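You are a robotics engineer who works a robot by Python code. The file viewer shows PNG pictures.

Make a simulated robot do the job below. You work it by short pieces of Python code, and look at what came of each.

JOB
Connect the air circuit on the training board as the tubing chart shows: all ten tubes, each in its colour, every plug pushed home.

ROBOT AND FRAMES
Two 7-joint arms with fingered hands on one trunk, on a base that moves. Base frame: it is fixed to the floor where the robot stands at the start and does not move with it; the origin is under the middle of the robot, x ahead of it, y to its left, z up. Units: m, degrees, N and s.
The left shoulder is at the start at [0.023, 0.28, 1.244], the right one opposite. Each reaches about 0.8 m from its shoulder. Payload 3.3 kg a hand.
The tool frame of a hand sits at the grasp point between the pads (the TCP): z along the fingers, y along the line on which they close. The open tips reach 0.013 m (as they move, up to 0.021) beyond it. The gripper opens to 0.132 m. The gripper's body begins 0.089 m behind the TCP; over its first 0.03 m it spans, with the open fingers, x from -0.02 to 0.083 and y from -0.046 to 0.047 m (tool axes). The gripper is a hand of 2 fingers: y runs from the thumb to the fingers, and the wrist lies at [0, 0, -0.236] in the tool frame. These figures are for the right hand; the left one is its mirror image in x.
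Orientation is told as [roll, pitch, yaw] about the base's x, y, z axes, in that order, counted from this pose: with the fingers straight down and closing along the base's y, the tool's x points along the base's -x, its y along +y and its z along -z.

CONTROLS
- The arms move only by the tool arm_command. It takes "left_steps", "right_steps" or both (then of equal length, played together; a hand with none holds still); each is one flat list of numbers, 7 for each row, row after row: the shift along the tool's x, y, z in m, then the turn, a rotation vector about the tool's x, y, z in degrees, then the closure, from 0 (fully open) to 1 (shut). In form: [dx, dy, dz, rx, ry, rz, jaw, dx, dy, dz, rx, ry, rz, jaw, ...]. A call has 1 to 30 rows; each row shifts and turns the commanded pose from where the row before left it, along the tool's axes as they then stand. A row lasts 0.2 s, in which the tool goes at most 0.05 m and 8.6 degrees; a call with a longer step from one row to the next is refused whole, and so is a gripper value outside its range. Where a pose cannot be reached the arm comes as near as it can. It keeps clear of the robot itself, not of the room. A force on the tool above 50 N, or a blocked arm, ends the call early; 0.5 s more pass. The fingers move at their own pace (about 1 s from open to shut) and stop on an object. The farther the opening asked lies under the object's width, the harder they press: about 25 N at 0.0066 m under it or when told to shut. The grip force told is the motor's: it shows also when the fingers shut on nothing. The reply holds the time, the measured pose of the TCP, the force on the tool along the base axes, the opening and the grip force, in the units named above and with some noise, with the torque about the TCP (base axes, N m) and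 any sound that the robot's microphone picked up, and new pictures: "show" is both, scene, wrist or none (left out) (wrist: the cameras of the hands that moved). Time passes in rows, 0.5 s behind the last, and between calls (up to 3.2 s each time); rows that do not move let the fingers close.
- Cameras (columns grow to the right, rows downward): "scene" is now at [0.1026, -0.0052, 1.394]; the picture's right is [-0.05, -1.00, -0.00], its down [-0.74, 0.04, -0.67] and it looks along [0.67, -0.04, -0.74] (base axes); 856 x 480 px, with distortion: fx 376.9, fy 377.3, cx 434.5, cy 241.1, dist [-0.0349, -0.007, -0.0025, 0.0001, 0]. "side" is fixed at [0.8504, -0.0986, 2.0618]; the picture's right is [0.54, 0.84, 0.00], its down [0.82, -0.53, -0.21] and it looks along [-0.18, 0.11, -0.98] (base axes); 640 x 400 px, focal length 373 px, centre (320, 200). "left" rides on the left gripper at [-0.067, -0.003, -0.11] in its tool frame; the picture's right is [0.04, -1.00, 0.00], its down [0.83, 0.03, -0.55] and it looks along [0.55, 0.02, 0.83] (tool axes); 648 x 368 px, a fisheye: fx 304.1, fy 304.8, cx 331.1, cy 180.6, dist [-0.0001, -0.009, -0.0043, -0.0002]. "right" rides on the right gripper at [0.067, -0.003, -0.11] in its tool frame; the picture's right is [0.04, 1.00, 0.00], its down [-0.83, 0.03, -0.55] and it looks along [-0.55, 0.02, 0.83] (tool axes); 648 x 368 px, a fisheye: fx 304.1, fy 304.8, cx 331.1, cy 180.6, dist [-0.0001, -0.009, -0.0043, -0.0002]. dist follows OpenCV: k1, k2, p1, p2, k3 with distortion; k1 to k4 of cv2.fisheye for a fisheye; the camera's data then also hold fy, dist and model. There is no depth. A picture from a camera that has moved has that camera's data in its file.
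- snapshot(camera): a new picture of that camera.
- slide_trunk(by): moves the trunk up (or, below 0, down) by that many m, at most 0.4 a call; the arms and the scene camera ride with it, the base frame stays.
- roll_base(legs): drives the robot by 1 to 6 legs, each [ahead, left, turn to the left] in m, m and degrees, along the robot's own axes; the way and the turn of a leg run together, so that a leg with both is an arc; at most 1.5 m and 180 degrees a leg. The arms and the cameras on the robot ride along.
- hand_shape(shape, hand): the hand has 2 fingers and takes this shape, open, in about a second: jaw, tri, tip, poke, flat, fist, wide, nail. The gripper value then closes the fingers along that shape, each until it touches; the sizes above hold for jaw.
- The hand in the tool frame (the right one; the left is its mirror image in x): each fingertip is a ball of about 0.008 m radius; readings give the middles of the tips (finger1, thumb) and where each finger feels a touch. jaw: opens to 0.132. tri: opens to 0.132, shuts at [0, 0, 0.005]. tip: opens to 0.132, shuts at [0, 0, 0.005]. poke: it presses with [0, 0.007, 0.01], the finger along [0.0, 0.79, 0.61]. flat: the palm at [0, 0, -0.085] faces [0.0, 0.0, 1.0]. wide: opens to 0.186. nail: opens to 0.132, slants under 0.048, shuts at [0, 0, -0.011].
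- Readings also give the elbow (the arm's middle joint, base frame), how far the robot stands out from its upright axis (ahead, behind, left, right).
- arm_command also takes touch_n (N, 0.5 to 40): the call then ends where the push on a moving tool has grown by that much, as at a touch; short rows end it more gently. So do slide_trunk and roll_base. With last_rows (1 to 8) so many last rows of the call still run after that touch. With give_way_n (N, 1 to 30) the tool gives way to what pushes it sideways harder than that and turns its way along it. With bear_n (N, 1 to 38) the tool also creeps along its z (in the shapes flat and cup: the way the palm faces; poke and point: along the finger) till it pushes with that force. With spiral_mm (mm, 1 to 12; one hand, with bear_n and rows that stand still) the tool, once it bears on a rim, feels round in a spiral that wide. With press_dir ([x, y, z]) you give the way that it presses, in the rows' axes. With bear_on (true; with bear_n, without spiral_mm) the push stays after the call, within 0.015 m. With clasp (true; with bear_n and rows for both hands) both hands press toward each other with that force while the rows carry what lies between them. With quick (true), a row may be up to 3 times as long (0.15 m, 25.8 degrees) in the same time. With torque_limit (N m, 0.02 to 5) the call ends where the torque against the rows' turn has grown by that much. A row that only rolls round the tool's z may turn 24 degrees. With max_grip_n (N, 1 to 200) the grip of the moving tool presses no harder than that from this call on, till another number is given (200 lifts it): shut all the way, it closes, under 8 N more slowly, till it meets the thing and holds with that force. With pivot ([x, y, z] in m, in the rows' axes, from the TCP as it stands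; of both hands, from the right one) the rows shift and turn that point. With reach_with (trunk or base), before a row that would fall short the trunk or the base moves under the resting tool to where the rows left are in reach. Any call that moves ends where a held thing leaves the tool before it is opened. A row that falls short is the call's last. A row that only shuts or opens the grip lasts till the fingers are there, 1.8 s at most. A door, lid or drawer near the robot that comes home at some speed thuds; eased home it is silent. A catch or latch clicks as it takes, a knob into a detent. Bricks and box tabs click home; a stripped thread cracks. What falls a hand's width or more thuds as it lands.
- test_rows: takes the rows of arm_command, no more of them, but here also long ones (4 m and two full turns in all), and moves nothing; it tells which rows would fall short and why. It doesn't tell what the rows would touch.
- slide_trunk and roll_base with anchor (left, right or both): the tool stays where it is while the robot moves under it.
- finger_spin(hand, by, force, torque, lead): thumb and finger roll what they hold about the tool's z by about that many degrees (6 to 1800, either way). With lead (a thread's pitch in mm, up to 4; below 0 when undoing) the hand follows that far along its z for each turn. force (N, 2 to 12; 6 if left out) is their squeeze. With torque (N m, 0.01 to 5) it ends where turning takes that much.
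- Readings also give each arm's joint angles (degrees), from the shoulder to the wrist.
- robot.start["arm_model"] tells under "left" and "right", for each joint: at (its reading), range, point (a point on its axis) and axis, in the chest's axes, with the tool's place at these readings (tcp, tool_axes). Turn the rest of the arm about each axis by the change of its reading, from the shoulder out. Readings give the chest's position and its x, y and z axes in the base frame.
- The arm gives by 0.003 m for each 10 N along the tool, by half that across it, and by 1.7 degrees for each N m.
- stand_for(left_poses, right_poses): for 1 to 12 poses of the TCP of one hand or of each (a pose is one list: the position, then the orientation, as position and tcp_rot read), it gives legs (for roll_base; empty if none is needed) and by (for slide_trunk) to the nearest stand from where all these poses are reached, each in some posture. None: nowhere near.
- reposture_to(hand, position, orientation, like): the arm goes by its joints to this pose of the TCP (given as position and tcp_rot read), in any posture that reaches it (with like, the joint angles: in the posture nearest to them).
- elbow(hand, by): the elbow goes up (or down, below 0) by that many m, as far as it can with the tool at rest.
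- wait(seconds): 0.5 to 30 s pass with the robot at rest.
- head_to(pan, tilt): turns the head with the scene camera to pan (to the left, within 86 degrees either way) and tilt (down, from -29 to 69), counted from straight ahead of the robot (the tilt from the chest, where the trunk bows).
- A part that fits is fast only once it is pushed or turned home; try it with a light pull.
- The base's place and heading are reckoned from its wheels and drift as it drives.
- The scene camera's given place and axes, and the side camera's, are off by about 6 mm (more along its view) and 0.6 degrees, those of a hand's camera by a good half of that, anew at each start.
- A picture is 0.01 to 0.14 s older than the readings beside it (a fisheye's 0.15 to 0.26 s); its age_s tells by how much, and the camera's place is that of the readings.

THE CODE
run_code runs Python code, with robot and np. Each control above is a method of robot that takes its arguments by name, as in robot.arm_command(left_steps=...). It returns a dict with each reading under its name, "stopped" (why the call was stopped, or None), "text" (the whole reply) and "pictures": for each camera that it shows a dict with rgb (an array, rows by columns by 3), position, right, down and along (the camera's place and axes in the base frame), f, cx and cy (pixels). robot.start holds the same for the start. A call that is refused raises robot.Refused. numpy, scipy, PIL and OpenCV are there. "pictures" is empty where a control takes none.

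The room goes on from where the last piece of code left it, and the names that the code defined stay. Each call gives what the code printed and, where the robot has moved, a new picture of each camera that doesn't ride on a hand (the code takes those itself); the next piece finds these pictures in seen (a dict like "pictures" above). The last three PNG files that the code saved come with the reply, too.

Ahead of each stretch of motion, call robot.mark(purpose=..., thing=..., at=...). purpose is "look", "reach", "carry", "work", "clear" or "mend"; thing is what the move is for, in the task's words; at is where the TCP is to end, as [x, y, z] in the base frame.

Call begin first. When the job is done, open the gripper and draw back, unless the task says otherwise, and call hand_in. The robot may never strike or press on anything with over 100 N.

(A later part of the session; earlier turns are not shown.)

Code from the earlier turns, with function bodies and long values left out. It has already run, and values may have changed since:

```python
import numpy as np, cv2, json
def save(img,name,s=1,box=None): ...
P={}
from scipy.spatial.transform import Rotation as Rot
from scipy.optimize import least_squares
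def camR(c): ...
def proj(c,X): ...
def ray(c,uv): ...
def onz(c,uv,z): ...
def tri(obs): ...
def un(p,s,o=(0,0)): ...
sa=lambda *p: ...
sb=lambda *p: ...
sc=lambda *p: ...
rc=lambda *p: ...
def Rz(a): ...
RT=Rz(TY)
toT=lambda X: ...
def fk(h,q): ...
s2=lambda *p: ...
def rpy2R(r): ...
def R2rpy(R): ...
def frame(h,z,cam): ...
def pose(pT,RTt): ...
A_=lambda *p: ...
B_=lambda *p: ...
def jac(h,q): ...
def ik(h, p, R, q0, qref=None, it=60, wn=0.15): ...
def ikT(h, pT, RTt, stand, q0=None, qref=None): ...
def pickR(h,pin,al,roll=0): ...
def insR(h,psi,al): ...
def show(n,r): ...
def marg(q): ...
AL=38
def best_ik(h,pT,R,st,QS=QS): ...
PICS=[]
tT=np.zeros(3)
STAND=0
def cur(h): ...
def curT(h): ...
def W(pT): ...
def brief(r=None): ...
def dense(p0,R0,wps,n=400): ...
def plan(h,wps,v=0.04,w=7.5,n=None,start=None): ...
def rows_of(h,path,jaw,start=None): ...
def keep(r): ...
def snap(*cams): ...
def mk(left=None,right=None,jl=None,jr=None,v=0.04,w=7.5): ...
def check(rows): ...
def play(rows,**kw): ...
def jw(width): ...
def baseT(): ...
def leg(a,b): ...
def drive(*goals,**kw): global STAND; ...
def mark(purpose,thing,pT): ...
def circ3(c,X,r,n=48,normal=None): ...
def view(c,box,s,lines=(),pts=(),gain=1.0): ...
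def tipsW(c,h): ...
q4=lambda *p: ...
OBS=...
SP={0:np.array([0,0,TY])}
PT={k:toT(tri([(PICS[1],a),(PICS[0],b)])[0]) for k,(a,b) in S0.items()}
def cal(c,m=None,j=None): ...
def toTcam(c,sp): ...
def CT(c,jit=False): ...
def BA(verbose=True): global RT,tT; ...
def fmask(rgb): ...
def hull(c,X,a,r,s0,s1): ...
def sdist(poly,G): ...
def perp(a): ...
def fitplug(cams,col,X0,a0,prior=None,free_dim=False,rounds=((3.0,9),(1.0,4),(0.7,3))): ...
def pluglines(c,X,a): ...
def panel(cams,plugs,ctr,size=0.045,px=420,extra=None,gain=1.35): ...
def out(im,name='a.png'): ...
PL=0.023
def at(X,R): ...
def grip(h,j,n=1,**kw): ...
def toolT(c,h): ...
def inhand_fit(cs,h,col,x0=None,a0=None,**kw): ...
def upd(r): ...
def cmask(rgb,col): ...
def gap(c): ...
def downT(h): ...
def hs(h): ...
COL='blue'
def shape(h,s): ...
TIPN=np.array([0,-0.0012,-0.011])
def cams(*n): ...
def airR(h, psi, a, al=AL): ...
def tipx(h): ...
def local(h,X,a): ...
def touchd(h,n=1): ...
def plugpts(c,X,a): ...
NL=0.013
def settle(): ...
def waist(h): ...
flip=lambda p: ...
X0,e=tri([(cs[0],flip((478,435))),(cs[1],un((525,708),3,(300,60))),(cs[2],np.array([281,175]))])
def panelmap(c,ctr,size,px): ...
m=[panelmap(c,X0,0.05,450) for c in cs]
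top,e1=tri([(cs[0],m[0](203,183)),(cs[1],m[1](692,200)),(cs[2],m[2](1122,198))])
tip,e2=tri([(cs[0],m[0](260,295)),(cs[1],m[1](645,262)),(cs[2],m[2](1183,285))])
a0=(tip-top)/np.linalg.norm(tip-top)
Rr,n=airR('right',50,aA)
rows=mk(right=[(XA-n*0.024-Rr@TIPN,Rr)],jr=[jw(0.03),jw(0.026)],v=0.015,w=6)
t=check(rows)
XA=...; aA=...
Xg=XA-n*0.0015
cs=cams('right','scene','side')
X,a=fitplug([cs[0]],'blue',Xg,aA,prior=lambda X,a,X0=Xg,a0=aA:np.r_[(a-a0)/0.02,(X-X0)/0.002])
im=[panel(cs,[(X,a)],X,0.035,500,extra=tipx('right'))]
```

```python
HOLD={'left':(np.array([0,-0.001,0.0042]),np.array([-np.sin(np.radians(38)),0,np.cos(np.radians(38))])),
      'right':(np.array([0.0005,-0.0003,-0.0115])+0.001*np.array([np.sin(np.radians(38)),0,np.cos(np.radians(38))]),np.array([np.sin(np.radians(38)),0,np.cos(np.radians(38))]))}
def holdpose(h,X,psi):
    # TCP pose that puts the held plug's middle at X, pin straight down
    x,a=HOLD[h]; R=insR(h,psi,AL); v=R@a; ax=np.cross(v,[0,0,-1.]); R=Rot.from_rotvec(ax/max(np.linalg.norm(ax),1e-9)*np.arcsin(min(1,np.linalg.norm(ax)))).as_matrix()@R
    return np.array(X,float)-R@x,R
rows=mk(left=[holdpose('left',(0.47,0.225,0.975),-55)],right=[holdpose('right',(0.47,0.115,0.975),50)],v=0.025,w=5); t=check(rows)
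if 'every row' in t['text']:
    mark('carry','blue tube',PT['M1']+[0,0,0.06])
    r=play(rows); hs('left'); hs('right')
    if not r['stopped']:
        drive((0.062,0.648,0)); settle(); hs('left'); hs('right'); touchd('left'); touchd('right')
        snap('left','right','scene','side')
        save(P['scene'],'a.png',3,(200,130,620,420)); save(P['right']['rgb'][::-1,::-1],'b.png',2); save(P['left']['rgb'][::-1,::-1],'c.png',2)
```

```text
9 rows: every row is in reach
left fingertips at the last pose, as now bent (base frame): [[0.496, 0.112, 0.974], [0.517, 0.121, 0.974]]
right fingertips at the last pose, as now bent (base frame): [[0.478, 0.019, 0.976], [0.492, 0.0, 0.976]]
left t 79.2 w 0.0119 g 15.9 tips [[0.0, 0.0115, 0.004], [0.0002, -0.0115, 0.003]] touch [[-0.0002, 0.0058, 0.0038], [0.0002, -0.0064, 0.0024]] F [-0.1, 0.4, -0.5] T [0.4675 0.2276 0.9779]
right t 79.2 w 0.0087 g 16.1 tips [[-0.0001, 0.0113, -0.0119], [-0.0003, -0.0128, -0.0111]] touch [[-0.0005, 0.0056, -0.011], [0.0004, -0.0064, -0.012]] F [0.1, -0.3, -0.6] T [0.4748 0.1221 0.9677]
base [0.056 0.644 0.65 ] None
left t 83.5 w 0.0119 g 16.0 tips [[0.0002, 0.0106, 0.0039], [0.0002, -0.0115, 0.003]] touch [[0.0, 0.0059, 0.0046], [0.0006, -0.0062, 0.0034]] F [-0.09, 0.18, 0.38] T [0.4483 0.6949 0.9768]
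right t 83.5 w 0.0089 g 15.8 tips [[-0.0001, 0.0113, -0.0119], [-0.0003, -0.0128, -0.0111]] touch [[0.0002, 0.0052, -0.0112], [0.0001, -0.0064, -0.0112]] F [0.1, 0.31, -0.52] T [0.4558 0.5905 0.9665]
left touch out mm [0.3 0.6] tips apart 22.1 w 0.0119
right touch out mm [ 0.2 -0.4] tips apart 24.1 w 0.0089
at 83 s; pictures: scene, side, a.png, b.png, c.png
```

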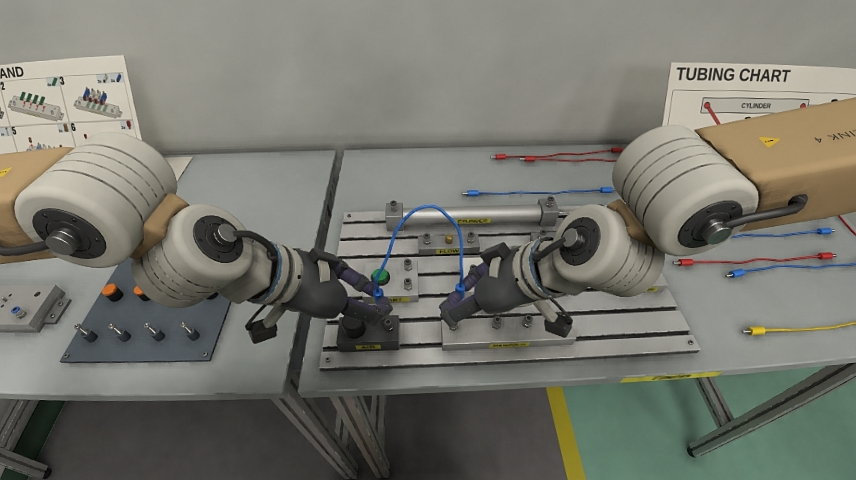

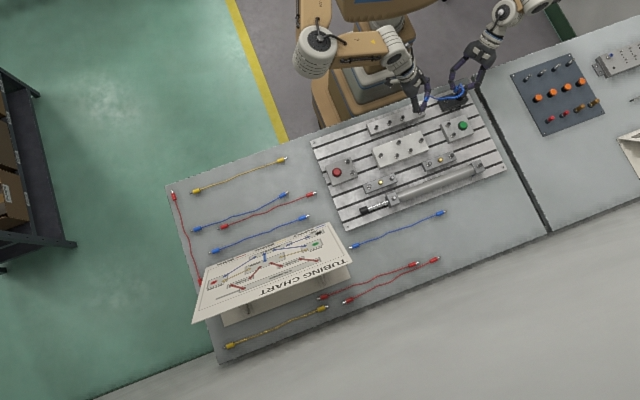

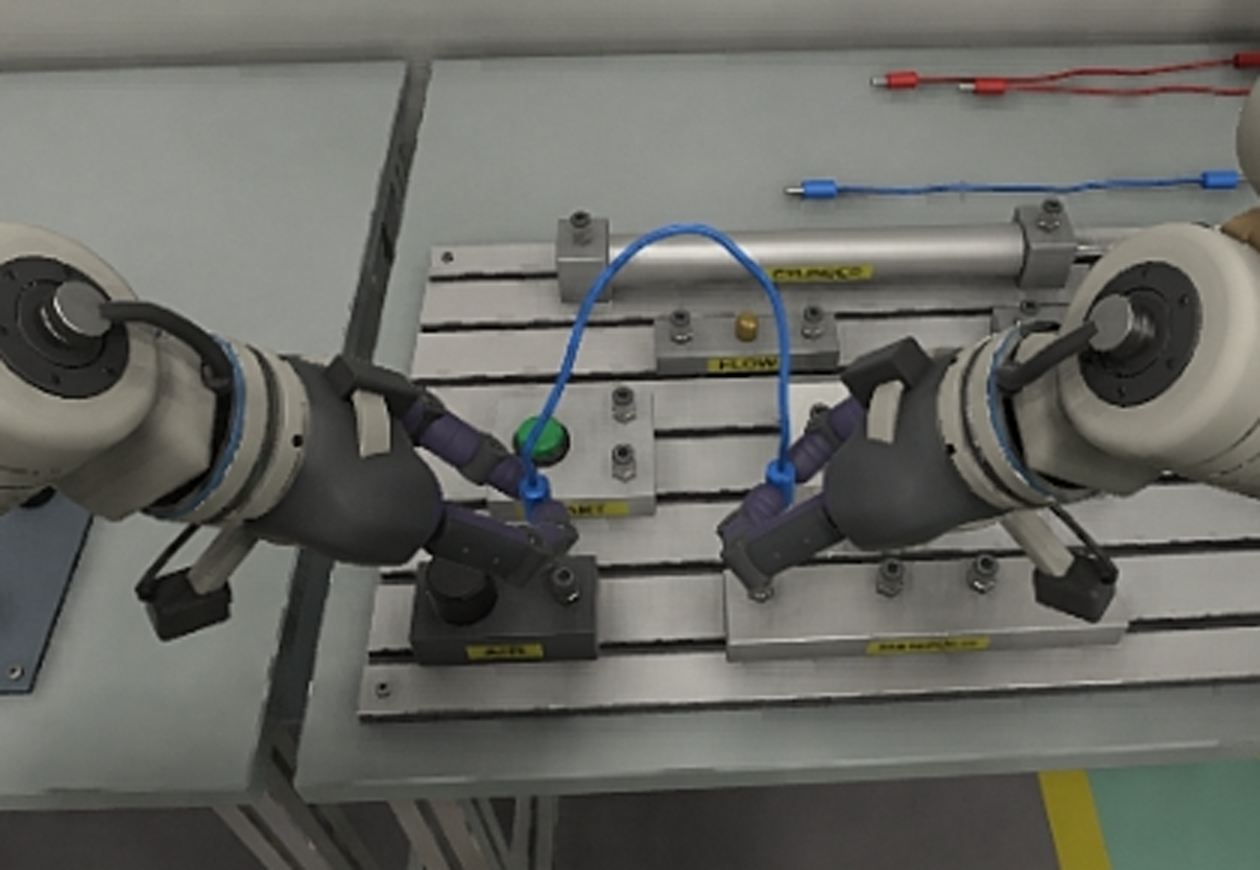

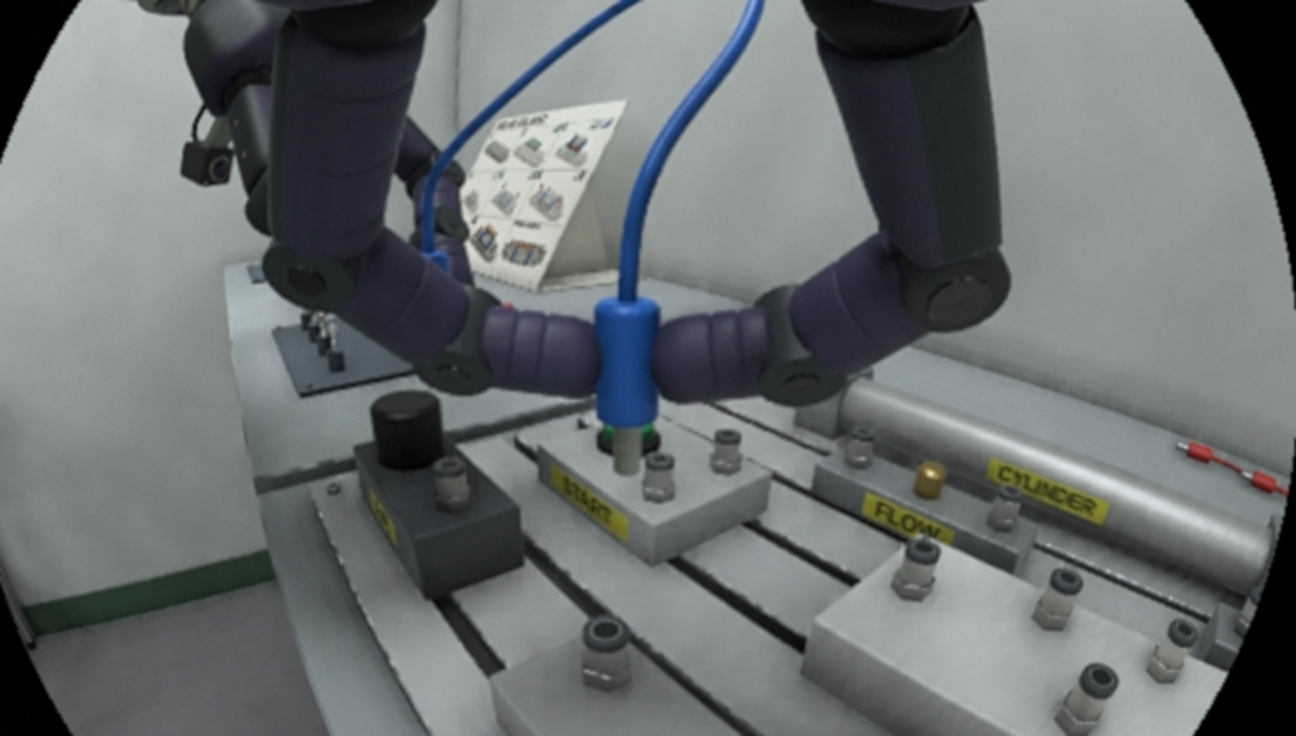

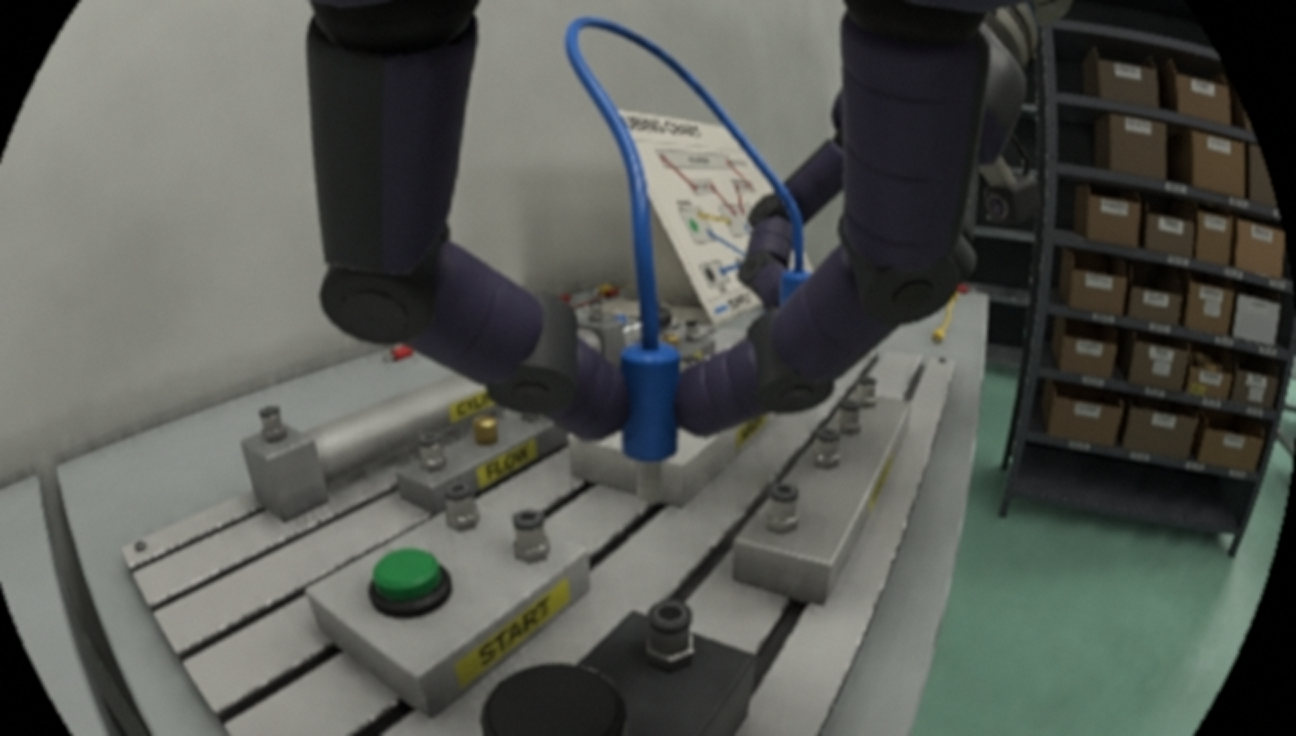

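```python
SOCK=[k for k in PT if k not in('red','green') and not k.startswith('scr')]
UPZ=np.array([0,0,1.])
def socktemplate(c,X,G):
    sg=lambda d:1/(1+np.exp(np.clip(d/0.45,-30,30)))
    hh=lambda r,a,b:sdist(hull(c,X,UPZ,r,a,b),G)
    dcol=hh(0.0061,-0.0035,0); dtop=hh(0.0058,-1e-5,0); dhole=hh(0.0034,-1e-5,0); dbody=hh(0.0055,-0.009,-0.003)
    T=0.55*np.ones(len(G)); T=T+(0.5-T)*sg(dbody); T=T+(0.16-T)*sg(dcol); T=T+(0.30-T)*sg(dtop); T=T+(0.06-T)*sg(dhole)
    w=np.where(np.minimum(dcol,dbody)<-0.3,1.0,np.where(dcol<1.5,0.15,0.0)); return T,w
def findsock(c,X,rad=6):
    uv=proj(c,X)[0]; H,Wd=c['rgb'].shape[:2]; d=np.linalg.norm(X-c['position']); k=int(0.012*c['f']/d)+3
    if (X-c['position'])@c['along']<0.02 or not(k+2<uv[0]<Wd-k-2 and 0.5*k+2<uv[1]<H-0.5*k-2): return None
    g=np.arange(-k,k+1.); G=np.stack(np.meshgrid(g,g),-1).reshape(-1,2)+uv; T,w=socktemplate(c,X,G); ok=w>0; G,T,w=G[ok],T[ok],w[ok]
    im=np.log(c['rgb'].astype(np.float32).mean(-1)+25); T=np.log(T*220+25); Tn=T-np.average(T,weights=w); Tn/=np.sqrt((w*Tn*Tn).sum())
    def score(sh):
        Q=(G[None]+sh[:,None]).astype(np.float32); I=cv2.remap(im,Q[...,0],Q[...,1],cv2.INTER_LINEAR,borderMode=cv2.BORDER_REPLICATE)
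        I=I-(I*w).sum(1,keepdims=True)/w.sum(); return (I*Tn*w).sum(1)/np.sqrt((w*I*I).sum(1)+0.002*w.sum())
    g=np.arange(-rad,rad+.1,0.5); sh=np.stack(np.meshgrid(g,g),-1).reshape(-1,2); b=sh[score(sh).argmax()]
    g=np.arange(-.5,.51,0.1); sh=np.stack(np.meshgrid(g,g),-1).reshape(-1,2)+b; s=score(sh)
    return uv+sh[s.argmax()],s.max(),sh[s.argmax()]
USED=set()
def detect(names=('scene','left','right'),rad=6,thr=0.72,verbose=True):
    D=[]
    for n in names:
        c=CT(P[n])
        for k in SOCK:
            if k in USED: continue
            if n!='scene' and np.linalg.norm(PT[k]-c['position'])>0.36: continue
            f=findsock(c,PT[k],rad if n!='scene' else min(rad,5))
            if f and f[1]>thr: D.append((P[n]['id'],k,f[0],f[1],f[2]))
    if verbose:
        for d in D: print(PICS[d[0]]['cam'],d[1],'%.2f'%d[3],d[4].round(1))
    return D
SP[STAND]=SP[STAND-1].copy()
D=detect(rad=12,thr=0.6)
ims=[]
for n in('left','right'):
    c=CT(P[n]); ims.append(view(c,(0,0,648,368),2,[circ3(c,PT[k],0.006,normal=UPZ) for k in SOCK],[d[2] for d in D if d[0]==c['id']],1.3)[::-1,::-1])
out(ims)
```

```text
scene M2 0.64 [5.4 1.5]
scene STb 0.89 [5.  1.2]
scene STy 0.93 [4.5 1.1]
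scene FLo 0.88 [3.7 0.9]
scene FLi 0.89 [3.8 0.7]
scene FRi 0.93 [4.4 0.4]
scene FRo 0.75 [-0.7  2.3]
scene CL 0.85 [3.9 0.6]
scene CR 0.83 [4.3 0.2]
left M1 0.82 [-6.1  5. ]
left M2 0.73 [ -4.3 -10.6]
left M3 0.74 [ -3.3 -10.2]
left STb 0.78 [-11.  -11.3]
left STy 0.77 [ 2.9 -3.4]
left MAyl 0.80 [12.5 -7.5]
left FLo 0.80 [10.  -7.1]
left CL 0.84 [-11.9 -10.3]
right AIR 0.69 [12.5  1.8]
right M1 0.87 [-4.9 -9. ]
right STb 0.78 [-3.1 -4.3]
right STy 0.80 [-3.4 -3.3]
right MAb 0.91 [-10.1  -6.2]
right MAyl 0.88 [-8.3 -5.1]
right MArl 0.93 [-8.6 -4.2]
right FLo 0.81 [ 7.  -0.8]
right FLi 0.84 [ 8.  -1.3]
right FRi 0.83 [ 6.6 -2.3]
right MArr 0.93 [-8.5 -3.8]
at 83 s; pictures: a.png
```

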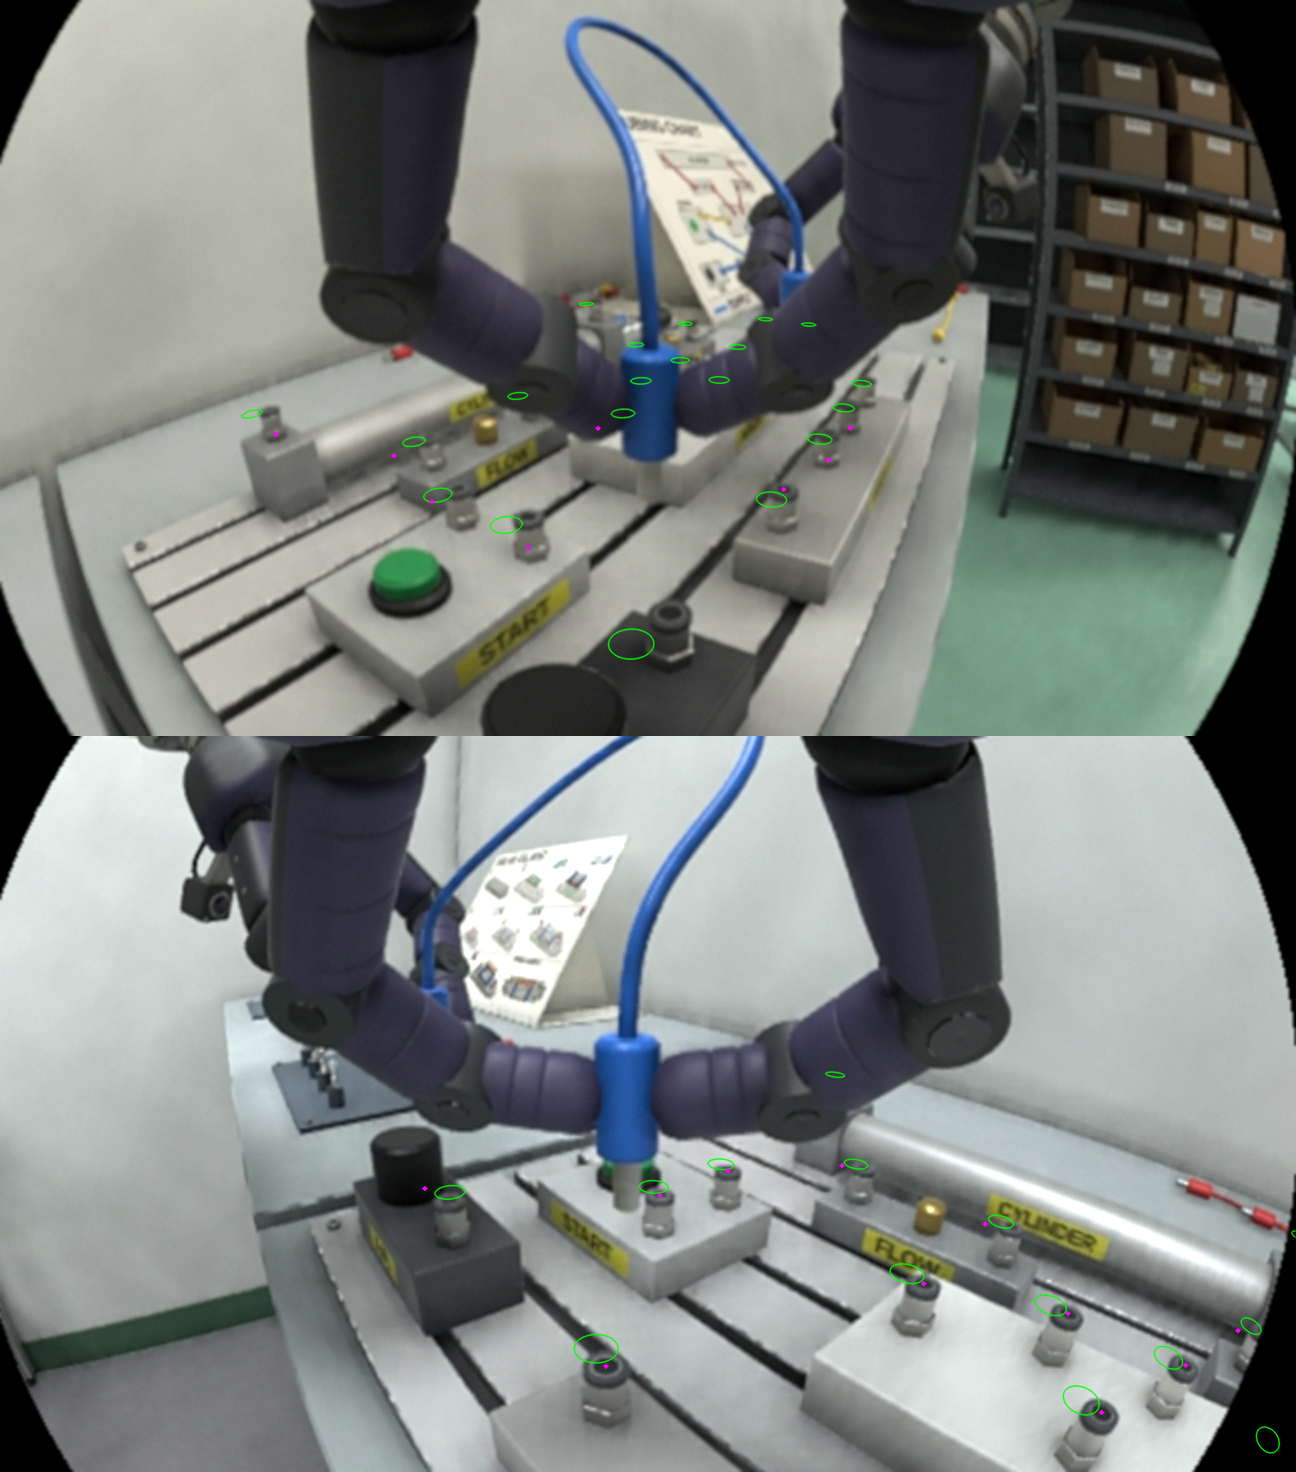

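```python
def setstand():
    global RT,tT
    RT=Rz(SP[STAND][2]); tT=np.array([SP[STAND][0],SP[STAND][1],0])
def fitstand(D,sig=0.015):
    sp0=SP[STAND].copy(); ctr=W(np.array([0.55,0.5,0]))
    def mksp(x):
        t=Rz(x[2])@(np.array([sp0[0],sp0[1],0])-ctr)+ctr; return np.array([t[0]+x[0],t[1]+x[1],sp0[2]+x[2]])
    def err(x): return np.array([proj(toTcam(cal(PICS[d[0]]),mksp(x)),PT[d[1]])[0]-d[2] for d in D])
    r=least_squares(lambda x:np.r_[err(x).ravel(),x/[sig,sig,1.2*sig]*0.5],np.zeros(3),loss='soft_l1',f_scale=1.0,x_scale=1e-3)
    r=least_squares(lambda x:np.r_[err(x).ravel(),x/[sig,sig,1.2*sig]*0.5],r.x,loss='cauchy',f_scale=0.7,x_scale=1e-3)
    SP[STAND]=mksp(r.x); setstand(); return r.x,err(r.x)
def localize(hands=('left','right'),verbose=False):
    if STAND not in SP: SP[STAND]=SP[max(SP)].copy()
    setstand(); c=CT(P['scene']); D=[]
    for k in SOCK:
        if k in USED: continue
        f=findsock(c,PT[k],9)
        if f and f[1]>0.8: D.append((P['scene']['id'],k,f[0],f[1],f[2]))
    x,e=fitstand(D); D=[d for d,ee in zip(D,e) if np.abs(ee).max()<1.3]; print('scene inliers',len(D),'of',len(e),'shift',(x[:2]*1e3).round(1),np.degrees(x[2]).round(2))
    if hands:
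        D+=detect(hands,rad=5,thr=0.8,verbose=False); x,e=fitstand(D); print('with hands',(x[:2]*1e3).round(1),np.degrees(x[2]).round(2))
        if verbose:
            for d,ee in zip(D,e): print(PICS[d[0]]['cam'],d[1],'%.2f'%d[3],ee.round(1))
    return D
D=localize(verbose=True)
ims=[]
for n in('left','right'):
    c=CT(P[n]); ims.append(view(c,(0,0,648,180),2.5,[circ3(c,PT[k],0.006,normal=UPZ) for k in SOCK],[d[2] for d in D if d[0]==c['id']],1.3)[::-1,::-1])
out(ims)
```

```text
scene inliers 7 of 7 shift [-3.4 -7.2] 0.21
with hands [0.6 0.2] 0.07
scene STb 0.89 [-0.3 -0.3]
scene STy 0.93 [-0.2 -0.2]
scene FLo 0.88 [ 0.2 -0.2]
scene FLi 0.89 [ 0.1 -0.2]
scene FRi 0.93 [-0.5 -0.1]
scene CL 0.85 [-0.4  0.1]
scene CR 0.83 [-0.7 -0. ]
left M1 0.85 [ 0.6 -1.1]
right M1 0.83 [-0.9 -0.4]
right MAb 0.90 [ 0.  -0.2]
right MAyl 0.85 [ 0.1 -0.4]
right MArl 0.91 [ 0.1 -0.8]
right MArr 0.92 [ 0.2 -0.9]
at 83 s; pictures: a.png
```

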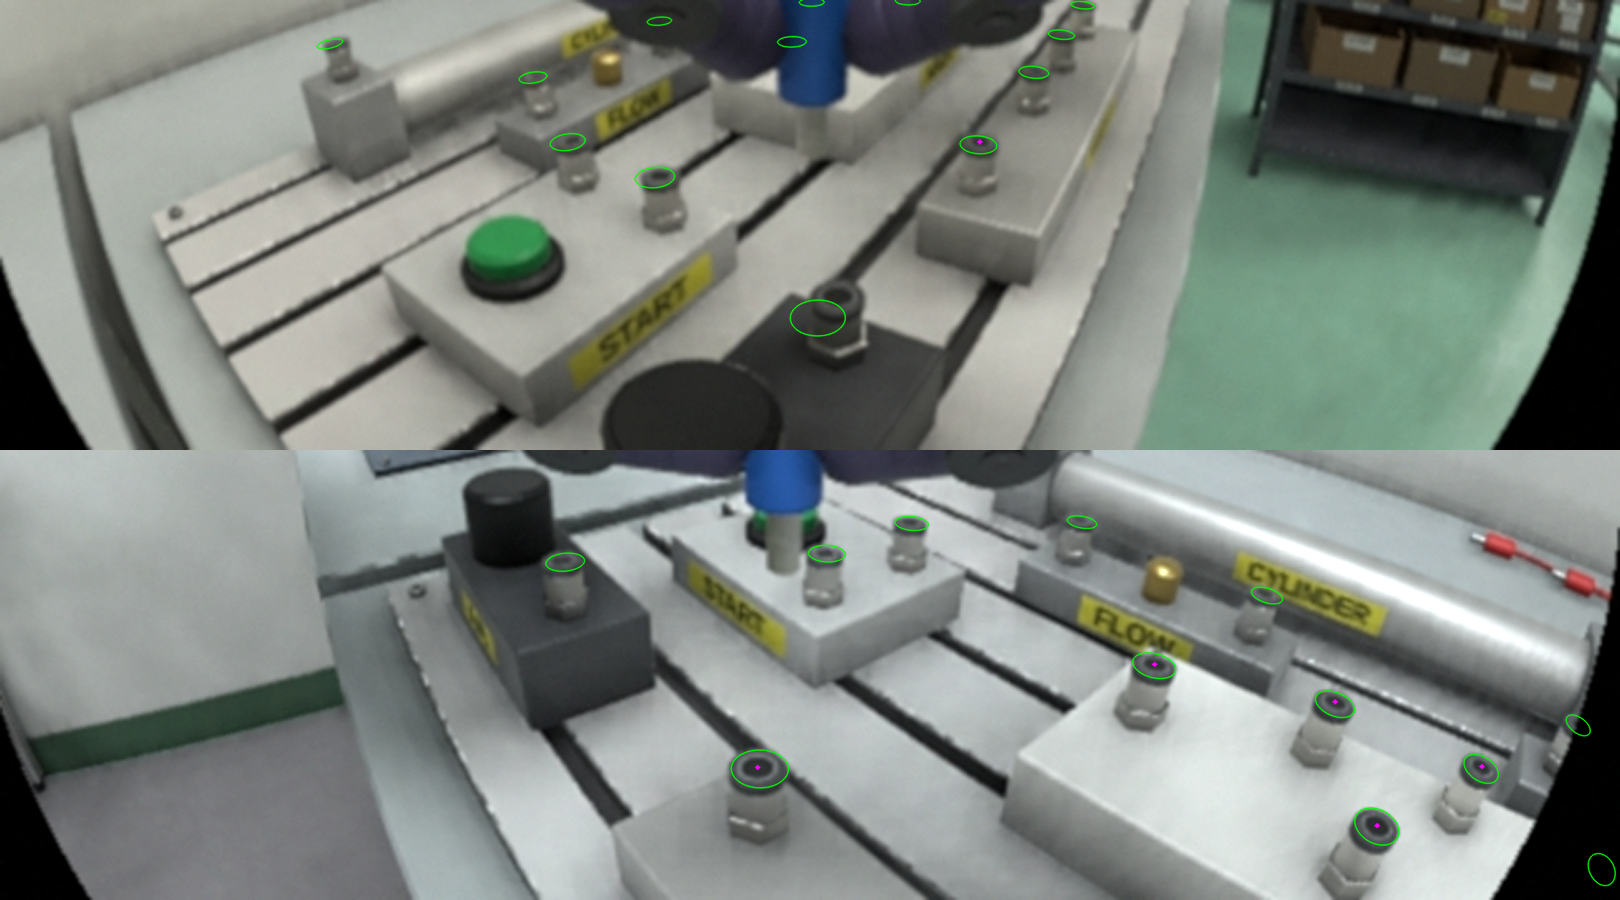

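```python
OBS=[o for o in OBS if not(o[0]==1 and o[1]=='AIR')]
fl=lambda x,y: un((1619-x,449-y),2.5)
for k,p in {'AIR':(838,295),'STb':(661,178),'STy':(573,143),'FLo':(537,80),'CL':(337,44),'M2':(1033,71),'M3':(1062,34),'green':(508,238),'scr3':(176,212)}.items(): OBS.append((P['left']['id'],k,fl(*p),0.7))
for k,p in {'AIR':(563,112),'STb':(826,105),'STy':(911,73),'FLo':(1077,73),'FLi':(1262,147),'scr2':(417,140)}.items(): OBS.append((P['right']['id'],k,fl(*p),0.7))
for k,p in {'AIR':(563,577),'M2':(892,568),'M3':(985,565),'scr2':(382,689),'scr3':(447,258)}.items(): OBS.append((P['scene']['id'],k,un(p,3,(200,130)),0.6))
OBS+=[(d[0],d[1],d[2],0.45) for d in D]
BA(1)
for k in SOCK: print(k,PT[k])
cs=cams('left','right','scene')
ims=[]
for h in('left','right'):
    p,R=curT(h); X,a=p+R@HOLD[h][0],R@HOLD[h][1]; ims.append(panel([CT(P[h])]+cams('scene','left' if h=='right' else 'right'),[(X,a)],X,0.03,520))
out(ims)
```

```text
0 scene 24 rms 0.26 worst STb 0.5 jit [ 0.  -0.1 -0.1] [ 0.03 -0.02  0.02]
1 side 25 rms 0.23 worst scr2 0.6 jit [ 0. -0. -0.] [-0. -0.  0.]
4 scene 25 rms 0.34 worst AIR 1.2 jit [-0.  0. -0.] [ 0.01 -0.01 -0.03]
7 right 4 rms 0.57 worst REb 0.9 jit [0.  0.2 0.1] [-0.04 -0.01  0.02]
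8 scene 5 rms 0.14 worst red 0.3 jit [-0.1  0.1 -0. ] [-0.03 -0.01  0.  ]
10 left 7 rms 0.19 worst CR 0.4 jit [-0.1 -0.4  0.2] [ 0.02 -0.03 -0.02]
11 right 7 rms 0.53 worst CR 1.5 jit [ 0.3 -0.2 -0. ] [ 0.04  0.06 -0.04]
107 left 10 rms 0.44 worst AIR 0.8 jit [ 0.1 -0.  -0.4] [-0.    0.02  0.03]
108 right 11 rms 0.35 worst FLo 0.6 jit [-0.2 -0.  -0.2] [-0.01 -0.02  0.02]
109 scene 12 rms 0.25 worst AIR 0.7 jit [ 0.1 -0.   0.1] [-0.02  0.03  0.  ]
scene [ 4.9 -3.9  5. ] [-0.35  0.1  -0.28]
side [ 1.8 -0.7 -2.6] [-0.1  -0.09  0.08]
left [ 4.1 -0.1 -2.6] [-0.31 -0.11  0.08]
right [-2.  -1.7 -5.2] [-0.08  0.09  0.14]
stand 0 [ 0.0023 -0.0045] -12.0
stand 1 [ 0.0014 -0.0064] -11.84
stand 2 [ 0.0003 -0.016 ] -11.61
AIR [0.4522 0.6934 0.9094]
M1 [0.453  0.5964 0.9015]
M2 [0.4529 0.5305 0.9015]
M3 [0.4528 0.4832 0.9015]
M4 [0.4528 0.4359 0.9015]
STb [0.5299 0.6644 0.9012]
STy [0.5701 0.6644 0.9012]
MAb [0.5296 0.4833 0.9055]
MAyl [0.5498 0.556  0.9056]
MAyr [0.5498 0.4105 0.9055]
MArl [0.5699 0.5074 0.9056]
REb [0.5298 0.3026 0.9013]
REy [0.5701 0.3026 0.9013]
FLo [0.6325 0.6301 0.8967]
FLi [0.6326 0.5495 0.8967]
FRi [0.6325 0.4169 0.8968]
FRo [0.6326 0.3366 0.8967]
CL [0.6989 0.6902 0.9187]
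CR [0.699  0.3907 0.9186]
MArr [0.5699 0.4589 0.9056]
at 83 s; pictures: a.png
```

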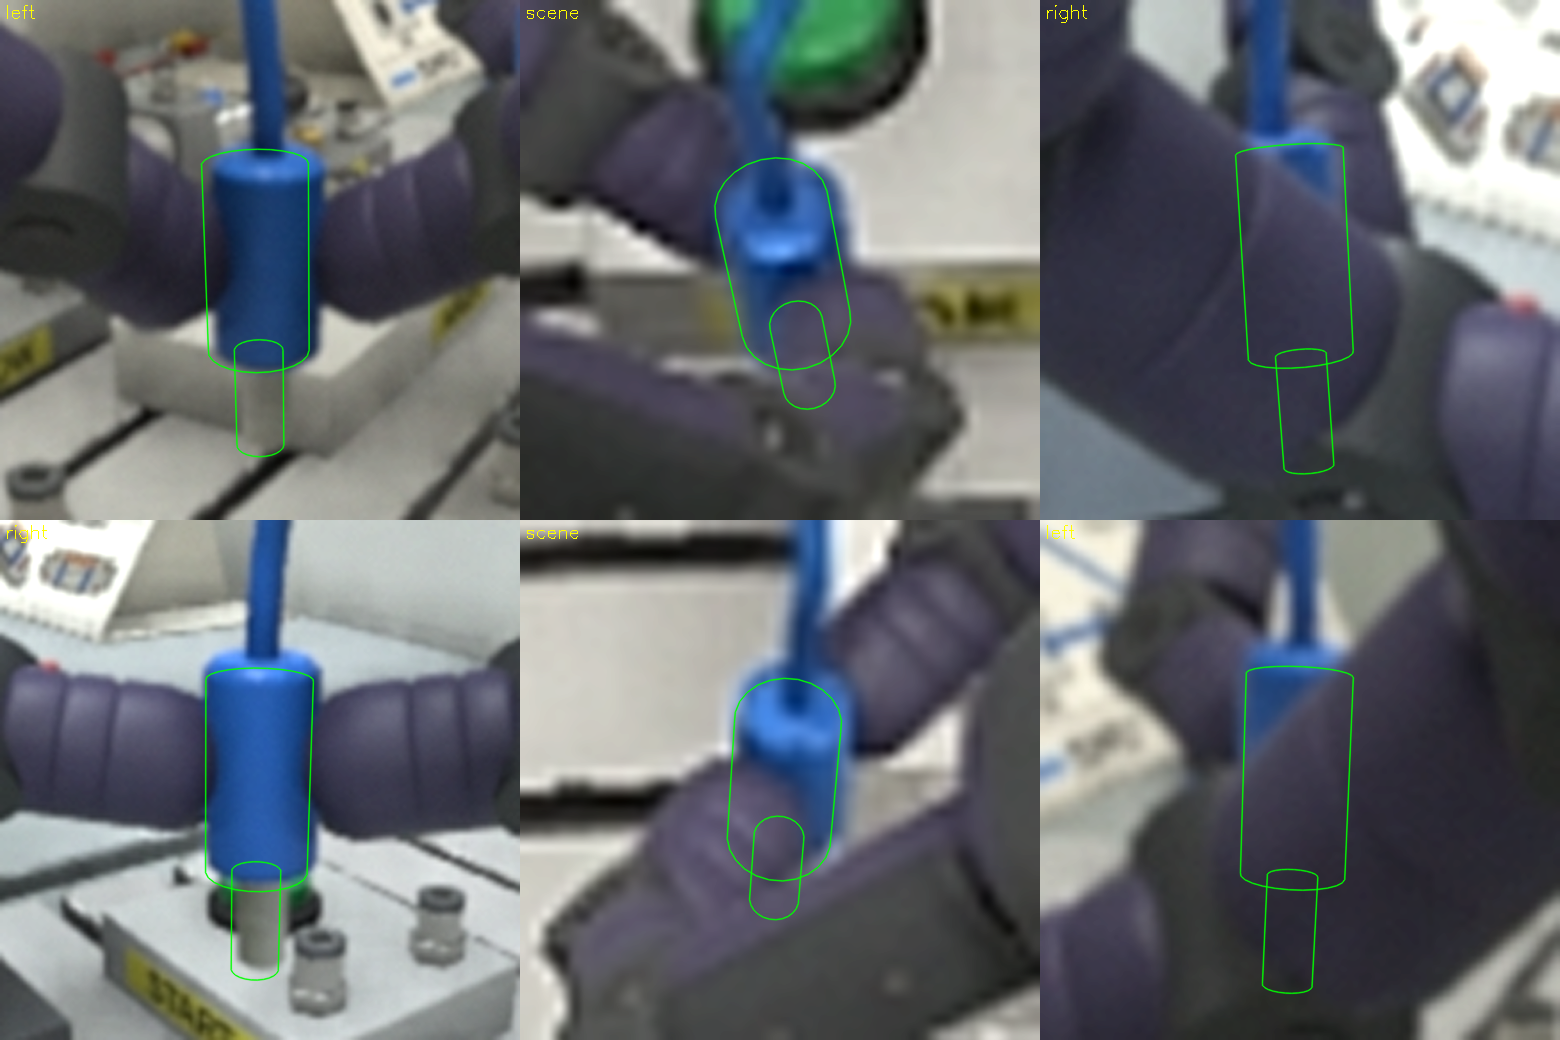

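```python
def refit(h,extra=(),sa=0.01,sd=0.0006):
    p,R=curT(h); x0,a0=HOLD[h]; X0,A0=p+R@x0,R@a0; sgn=1 if h=='right' else -1
    n=np.cross(R[:,1],A0); n/=np.linalg.norm(n)
    X,a=fitplug([CT(P[h])]+list(extra),COL,X0,A0,prior=lambda X,a:np.r_[(X-X0)@n/sd*3,(a-A0)@n/sa*3,(X-X0)/0.01],rounds=((1.5,5),(1.0,4),(0.7,3)))
    HOLD[h]=local(h,X,a); return X,a
def pintip(h):
    p,R=curT(h); return p+R@(HOLD[h][0]+HOLD[h][1]*(PL/2+NL))
def plugT(h):
    p,R=curT(h); return p+R@HOLD[h][0],R@HOLD[h][1]
def over(k,gap): return PT[k]+[0,0,PL/2+NL+gap]
def sockx(k): return lambda c:[circ3(c,PT[k],0.006,normal=UPZ),circ3(c,PT[k],0.003,normal=UPZ)]
refit('left'); refit('right')
rows=mk(right=[holdpose('right',over('M1',0.004),50)],left=[holdpose('left',over('AIR',0.03),-55)],v=0.015,w=4); t=check(rows)
mark('carry','blue plug',over('M1',0.004))
r=play(rows); settle(); hs('right'); print('pin-socket',(pintip('right')-PT['M1'])*1e3)
snap('left','right','scene'); cs=cams('right','left','scene')
out(panel(cs,[plugT('right')],PT['M1']+[0,0,0.012],0.035,580,extra=sockx('M1')))
```

```text
left plug vs tips mm: out 0.6 along 0.2 side 0.7 | alpha 38.0 side -1.5
right plug vs tips mm: out -1.0 along -0.3 side 0.1 | alpha 38.0 side -0.7
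5 rows: every row is in reach
left fingertips at the last pose, as now bent (base frame): [[0.573, 0.568, 0.964], [0.594, 0.578, 0.964]]
right fingertips at the last pose, as now bent (base frame): [[0.558, 0.485, 0.93], [0.572, 0.467, 0.93]]
right t 85.5 w 0.0089 g 16.1 tips [[-0.0001, 0.0113, -0.0119], [-0.0003, -0.0128, -0.0111]] touch [[-0.0005, 0.0052, -0.0113], [-0.0006, -0.0074, -0.0125]] F [0.15, 0.0, -0.11] T [0.4586 0.6011 0.9206]
pin-socket [ 1.1538 -1.8885  4.0345]
at 85 s; pictures: scene, side, a.png
```

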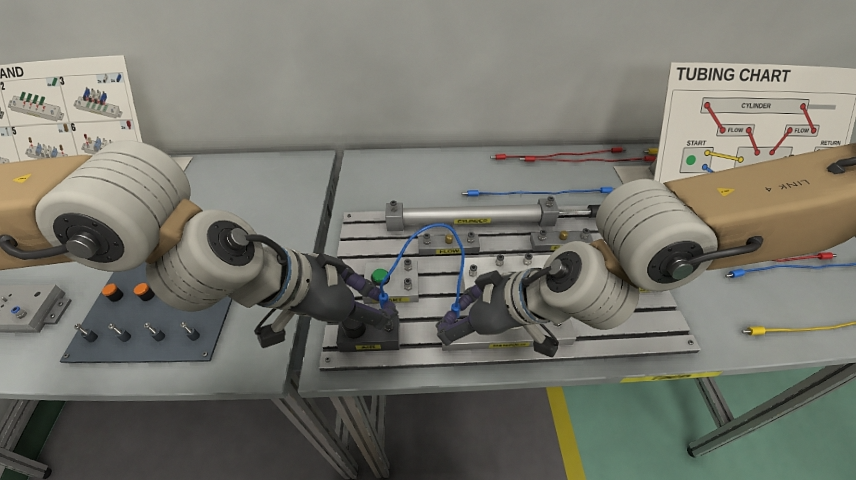

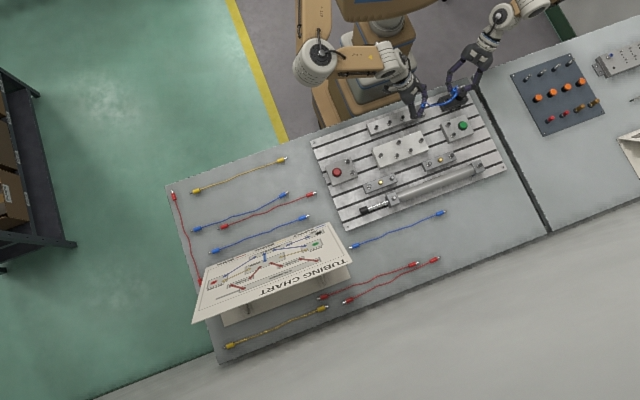

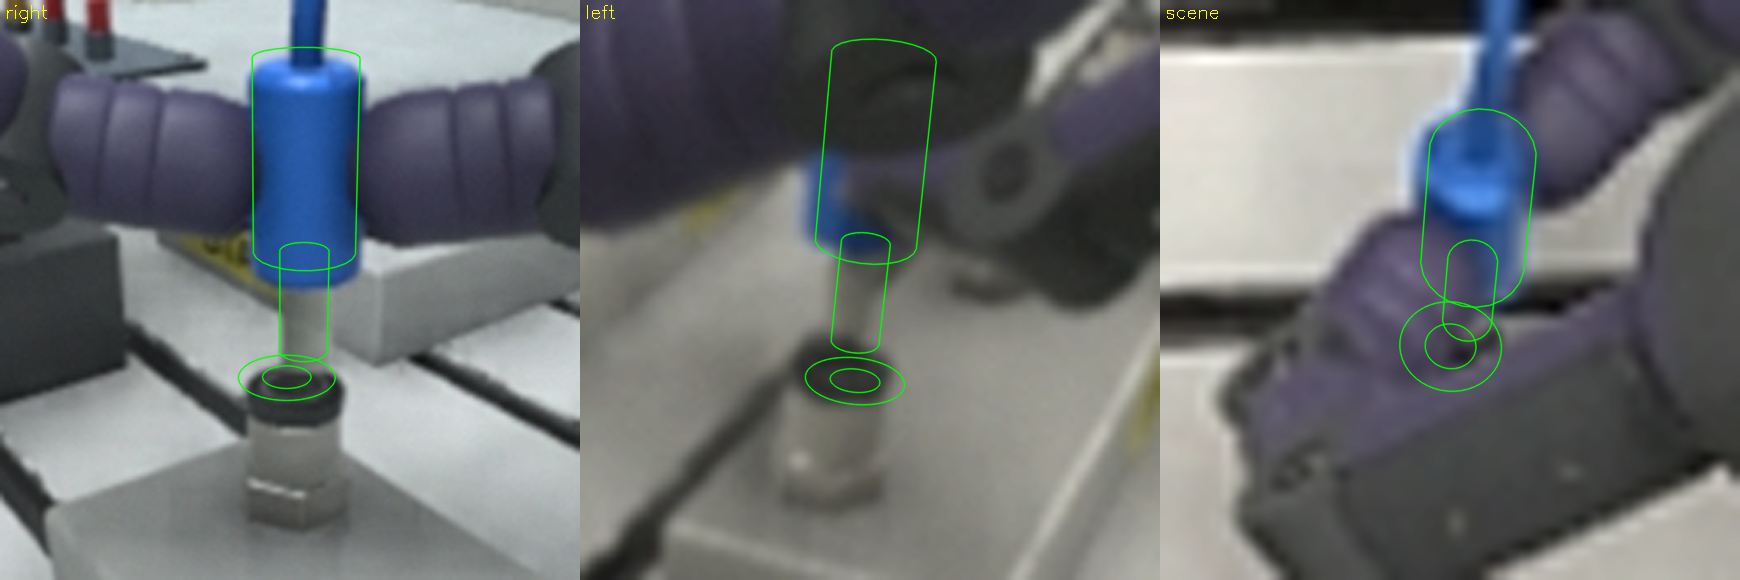

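```python
for h in('right','left'):
    for c in PICS:
        if c['cam']==h:
            s=c['S']; R=rpy2R(s[h+'_tcp_rot']); Rc=R.T@camR(c)
            if c['id']<4: Rc0=Rc
            print(h,c['id'],s['time'],((np.array(c['position'])-s[h+'_position'])@R*1e3).round(1),np.degrees(Rot.from_matrix(Rc0.T@Rc).as_rotvec()).round(2),c['age_s'])
print(robot.snapshot(camera='right').keys())
```

```text
right 3 0.0 [  67.3   -2.7 -108.9] [0. 0. 0.] 0.219
right 7 1.6 [  68.8   -1.8 -110.3] [-0.19 -0.05 -0.14] 0.192
right 11 6.2 [  65.6   -2.3 -109.4] [-0.04 -0.21 -0.09] 0.195
right 13 9.2 [  68.6   -1.4 -109.5] [-0.18 -0.09 -0.03] 0.201
right 15 11.3 [  67.2   -1.6 -108.4] [-0.09 -0.03 -0.17] 0.217
right 17 12.7 [  65.6   -2.5 -110.4] [-0.09 -0.23 -0.18] 0.194
right 20 14.8 [  68.4   -3.6 -109.8] [-0.09 -0.1  -0.18] 0.21
right 24 18.5 [  68.7   -3.3 -109.9] [-0.12 -0.21  0.05] 0.206
right 28 21.3 [  66.2   -3.1 -109.6] [-0.03 -0.11 -0.05] 0.206
right 30 23.3 [  67.5   -1.7 -109.4] [ 0.08 -0.19 -0.04] 0.216
right 32 25.1 [  67.6   -1.9 -109.4] [ 0.02 -0.16  0.01] 0.199
right 34 26.3 [  66.7   -2.6 -110.3] [-0.02  0.06 -0.03] 0.209
right 36 30.3 [  66.7   -2.4 -110.3] [-0.02 -0.03 -0.06] 0.208
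right 39 33.4 [  68.2   -2.  -109.1] [-0.02 -0.29  0.1 ] 0.211
right 43 33.4 [  68.2   -2.1 -109.1] [-0.03 -0.29  0.1 ] 0.211
right 47 38.3 [  66.1   -1.8 -109.6] [-0.15 -0.15  0.  ] 0.21
right 49 40.9 [  66.9   -3.3 -108.7] [-0.08 -0.27 -0.03] 0.217
right 51 42.8 [  66.5   -2.7 -108.9] [-0.   -0.23 -0.19] 0.2
right 53 44.3 [  67.8   -1.4 -108.5] [-0.01 -0.18 -0.14] 0.19
right 56 47.9 [  68.1   -2.7 -110.7] [-0.12 -0.16 -0.01] 0.206
right 60 50.5 [  66.5   -1.8 -109.3] [-0.08 -0.13  0.04] 0.219
right 67 50.5 [  66.5   -1.8 -109.3] [-0.06 -0.13  0.04] 0.205
right 71 54.8 [  67.9   -2.7 -109.2] [-0.01 -0.14 -0.02] 0.188
right 75 55.9 [  68.    -3.  -109.2] [-0.   -0.06  0.02] 0.188
right 78 57.3 [  68.    -3.  -109.1] [-0.01 -0.05  0.03] 0.188
right 80 61.2 [  68.    -3.  -109.1] [-0.01 -0.05  0.03] 0.198
right 83 62.3 [  68.    -3.  -109.1] [-0.01 -0.05  0.02] 0.197
right 86 66.7 [  68.3   -2.5 -108.7] [ 0.02 -0.11  0.04] 0.197
right 90 69.9 [  68.3   -2.5 -108.6] [ 0.03 -0.11  0.06] 0.21
right 94 69.9 [  68.3   -2.5 -108.7] [ 0.03 -0.11  0.06] 0.21
right 97 73.2 [  66.2   -3.  -109.5] [-0.2   0.02 -0.02] 0.213
right 100 74.9 [  68.2   -2.6 -109.2] [-0.11 -0.05 -0.  ] 0.212
right 103 76.2 [  68.1   -2.5 -109.1] [-0.1  -0.05  0.  ] 0.212
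right 108 83.5 [  66.2   -3.1 -109.7] [-0.11  0.04  0.01] 0.211
right 112 85.5 [  67.4   -2.9 -108.2] [-0.14 -0.09 -0.09] 0.211
left 2 0.0 [ -66.9   -2.  -110.6] [0. 0. 0.] 0.193
left 6 1.6 [ -66.9   -2.9 -107.9] [0.08 0.21 0.01] 0.166
left 10 6.2 [ -68.5   -3.1 -109.5] [ 0.06 -0.03  0.12] 0.168
left 12 9.2 [ -68.4   -2.8 -109.6] [0.14 0.11 0.06] 0.175
left 14 11.3 [ -68.3   -2.8 -109.4] [0.13 0.12 0.08] 0.191
left 16 12.7 [ -68.4   -2.8 -109.6] [0.14 0.13 0.08] 0.168
left 19 14.8 [ -68.1   -2.8 -109.5] [0.13 0.12 0.09] 0.184
left 23 18.5 [ -67.8   -3.  -110. ] [-0.07 -0.06  0.15] 0.18
left 27 21.3 [ -68.5   -3.4 -110.2] [-0.1  -0.06  0.16] 0.18
left 31 23.3 [ -68.4   -3.4 -110.1] [-0.09 -0.07  0.14] 0.19
left 33 25.1 [ -68.4   -3.4 -110.1] [-0.1  -0.05  0.17] 0.173
left 35 26.3 [ -68.5   -3.5 -110.2] [-0.1  -0.06  0.13] 0.183
left 37 30.3 [ -68.6   -3.5 -110.1] [-0.1  -0.06  0.14] 0.182
left 38 33.4 [ -67.5   -2.4 -111.5] [-0.14 -0.09  0.07] 0.185
left 42 33.4 [ -67.5   -2.5 -111.5] [-0.14 -0.09  0.06] 0.185
left 46 38.3 [ -67.6   -4.  -112.2] [-0.09 -0.16  0.17] 0.184
left 50 40.9 [ -67.6   -4.  -112.1] [-0.09 -0.16  0.14] 0.191
left 52 42.8 [ -67.6   -4.  -112.2] [-0.09 -0.16  0.17] 0.174
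left 54 44.3 [ -67.6   -4.  -112. ] [-0.09 -0.15  0.15] 0.197
left 57 47.9 [ -67.5   -4.  -112.2] [-0.06 -0.15  0.15] 0.18
left 61 50.5 [ -67.6   -4.8 -110. ] [ 0.02 -0.03  0.21] 0.179
left 64 50.5 [ -67.6   -4.8 -110. ] [ 0.02 -0.03  0.21] 0.179
left 68 54.8 [ -68.6   -3.4 -110.6] [-0.01 -0.04  0.11] 0.196
left 72 55.9 [ -66.4   -2.8 -109.9] [-0.05 -0.11  0.06] 0.196
left 76 57.3 [ -66.2   -2.2 -109.9] [0.01 0.16 0.12] 0.195
left 79 61.2 [ -70.1   -2.7 -111.1] [-0.1  -0.01  0.09] 0.172
left 82 62.3 [ -70.1   -2.7 -111.2] [-0.1  -0.02  0.1 ] 0.171
left 85 66.7 [ -68.4   -1.5 -110.4] [-0.05  0.02  0.17] 0.171
left 89 69.9 [ -68.5   -1.4 -110.4] [-0.04  0.02  0.17] 0.197
left 93 69.9 [ -68.5   -1.4 -110.4] [-0.05  0.02  0.17] 0.184
left 107 83.5 [ -67.5   -2.3 -108.5] [0.1  0.07 0.08] 0.185
left 111 85.5 [ -65.6   -2.5 -110.4] [ 0.09 -0.04  0.09] 0.185
dict_keys(['stopped', 'text', 'taken', 'pictures'])
at 85 s; pictures: none, as the robot has not moved
```

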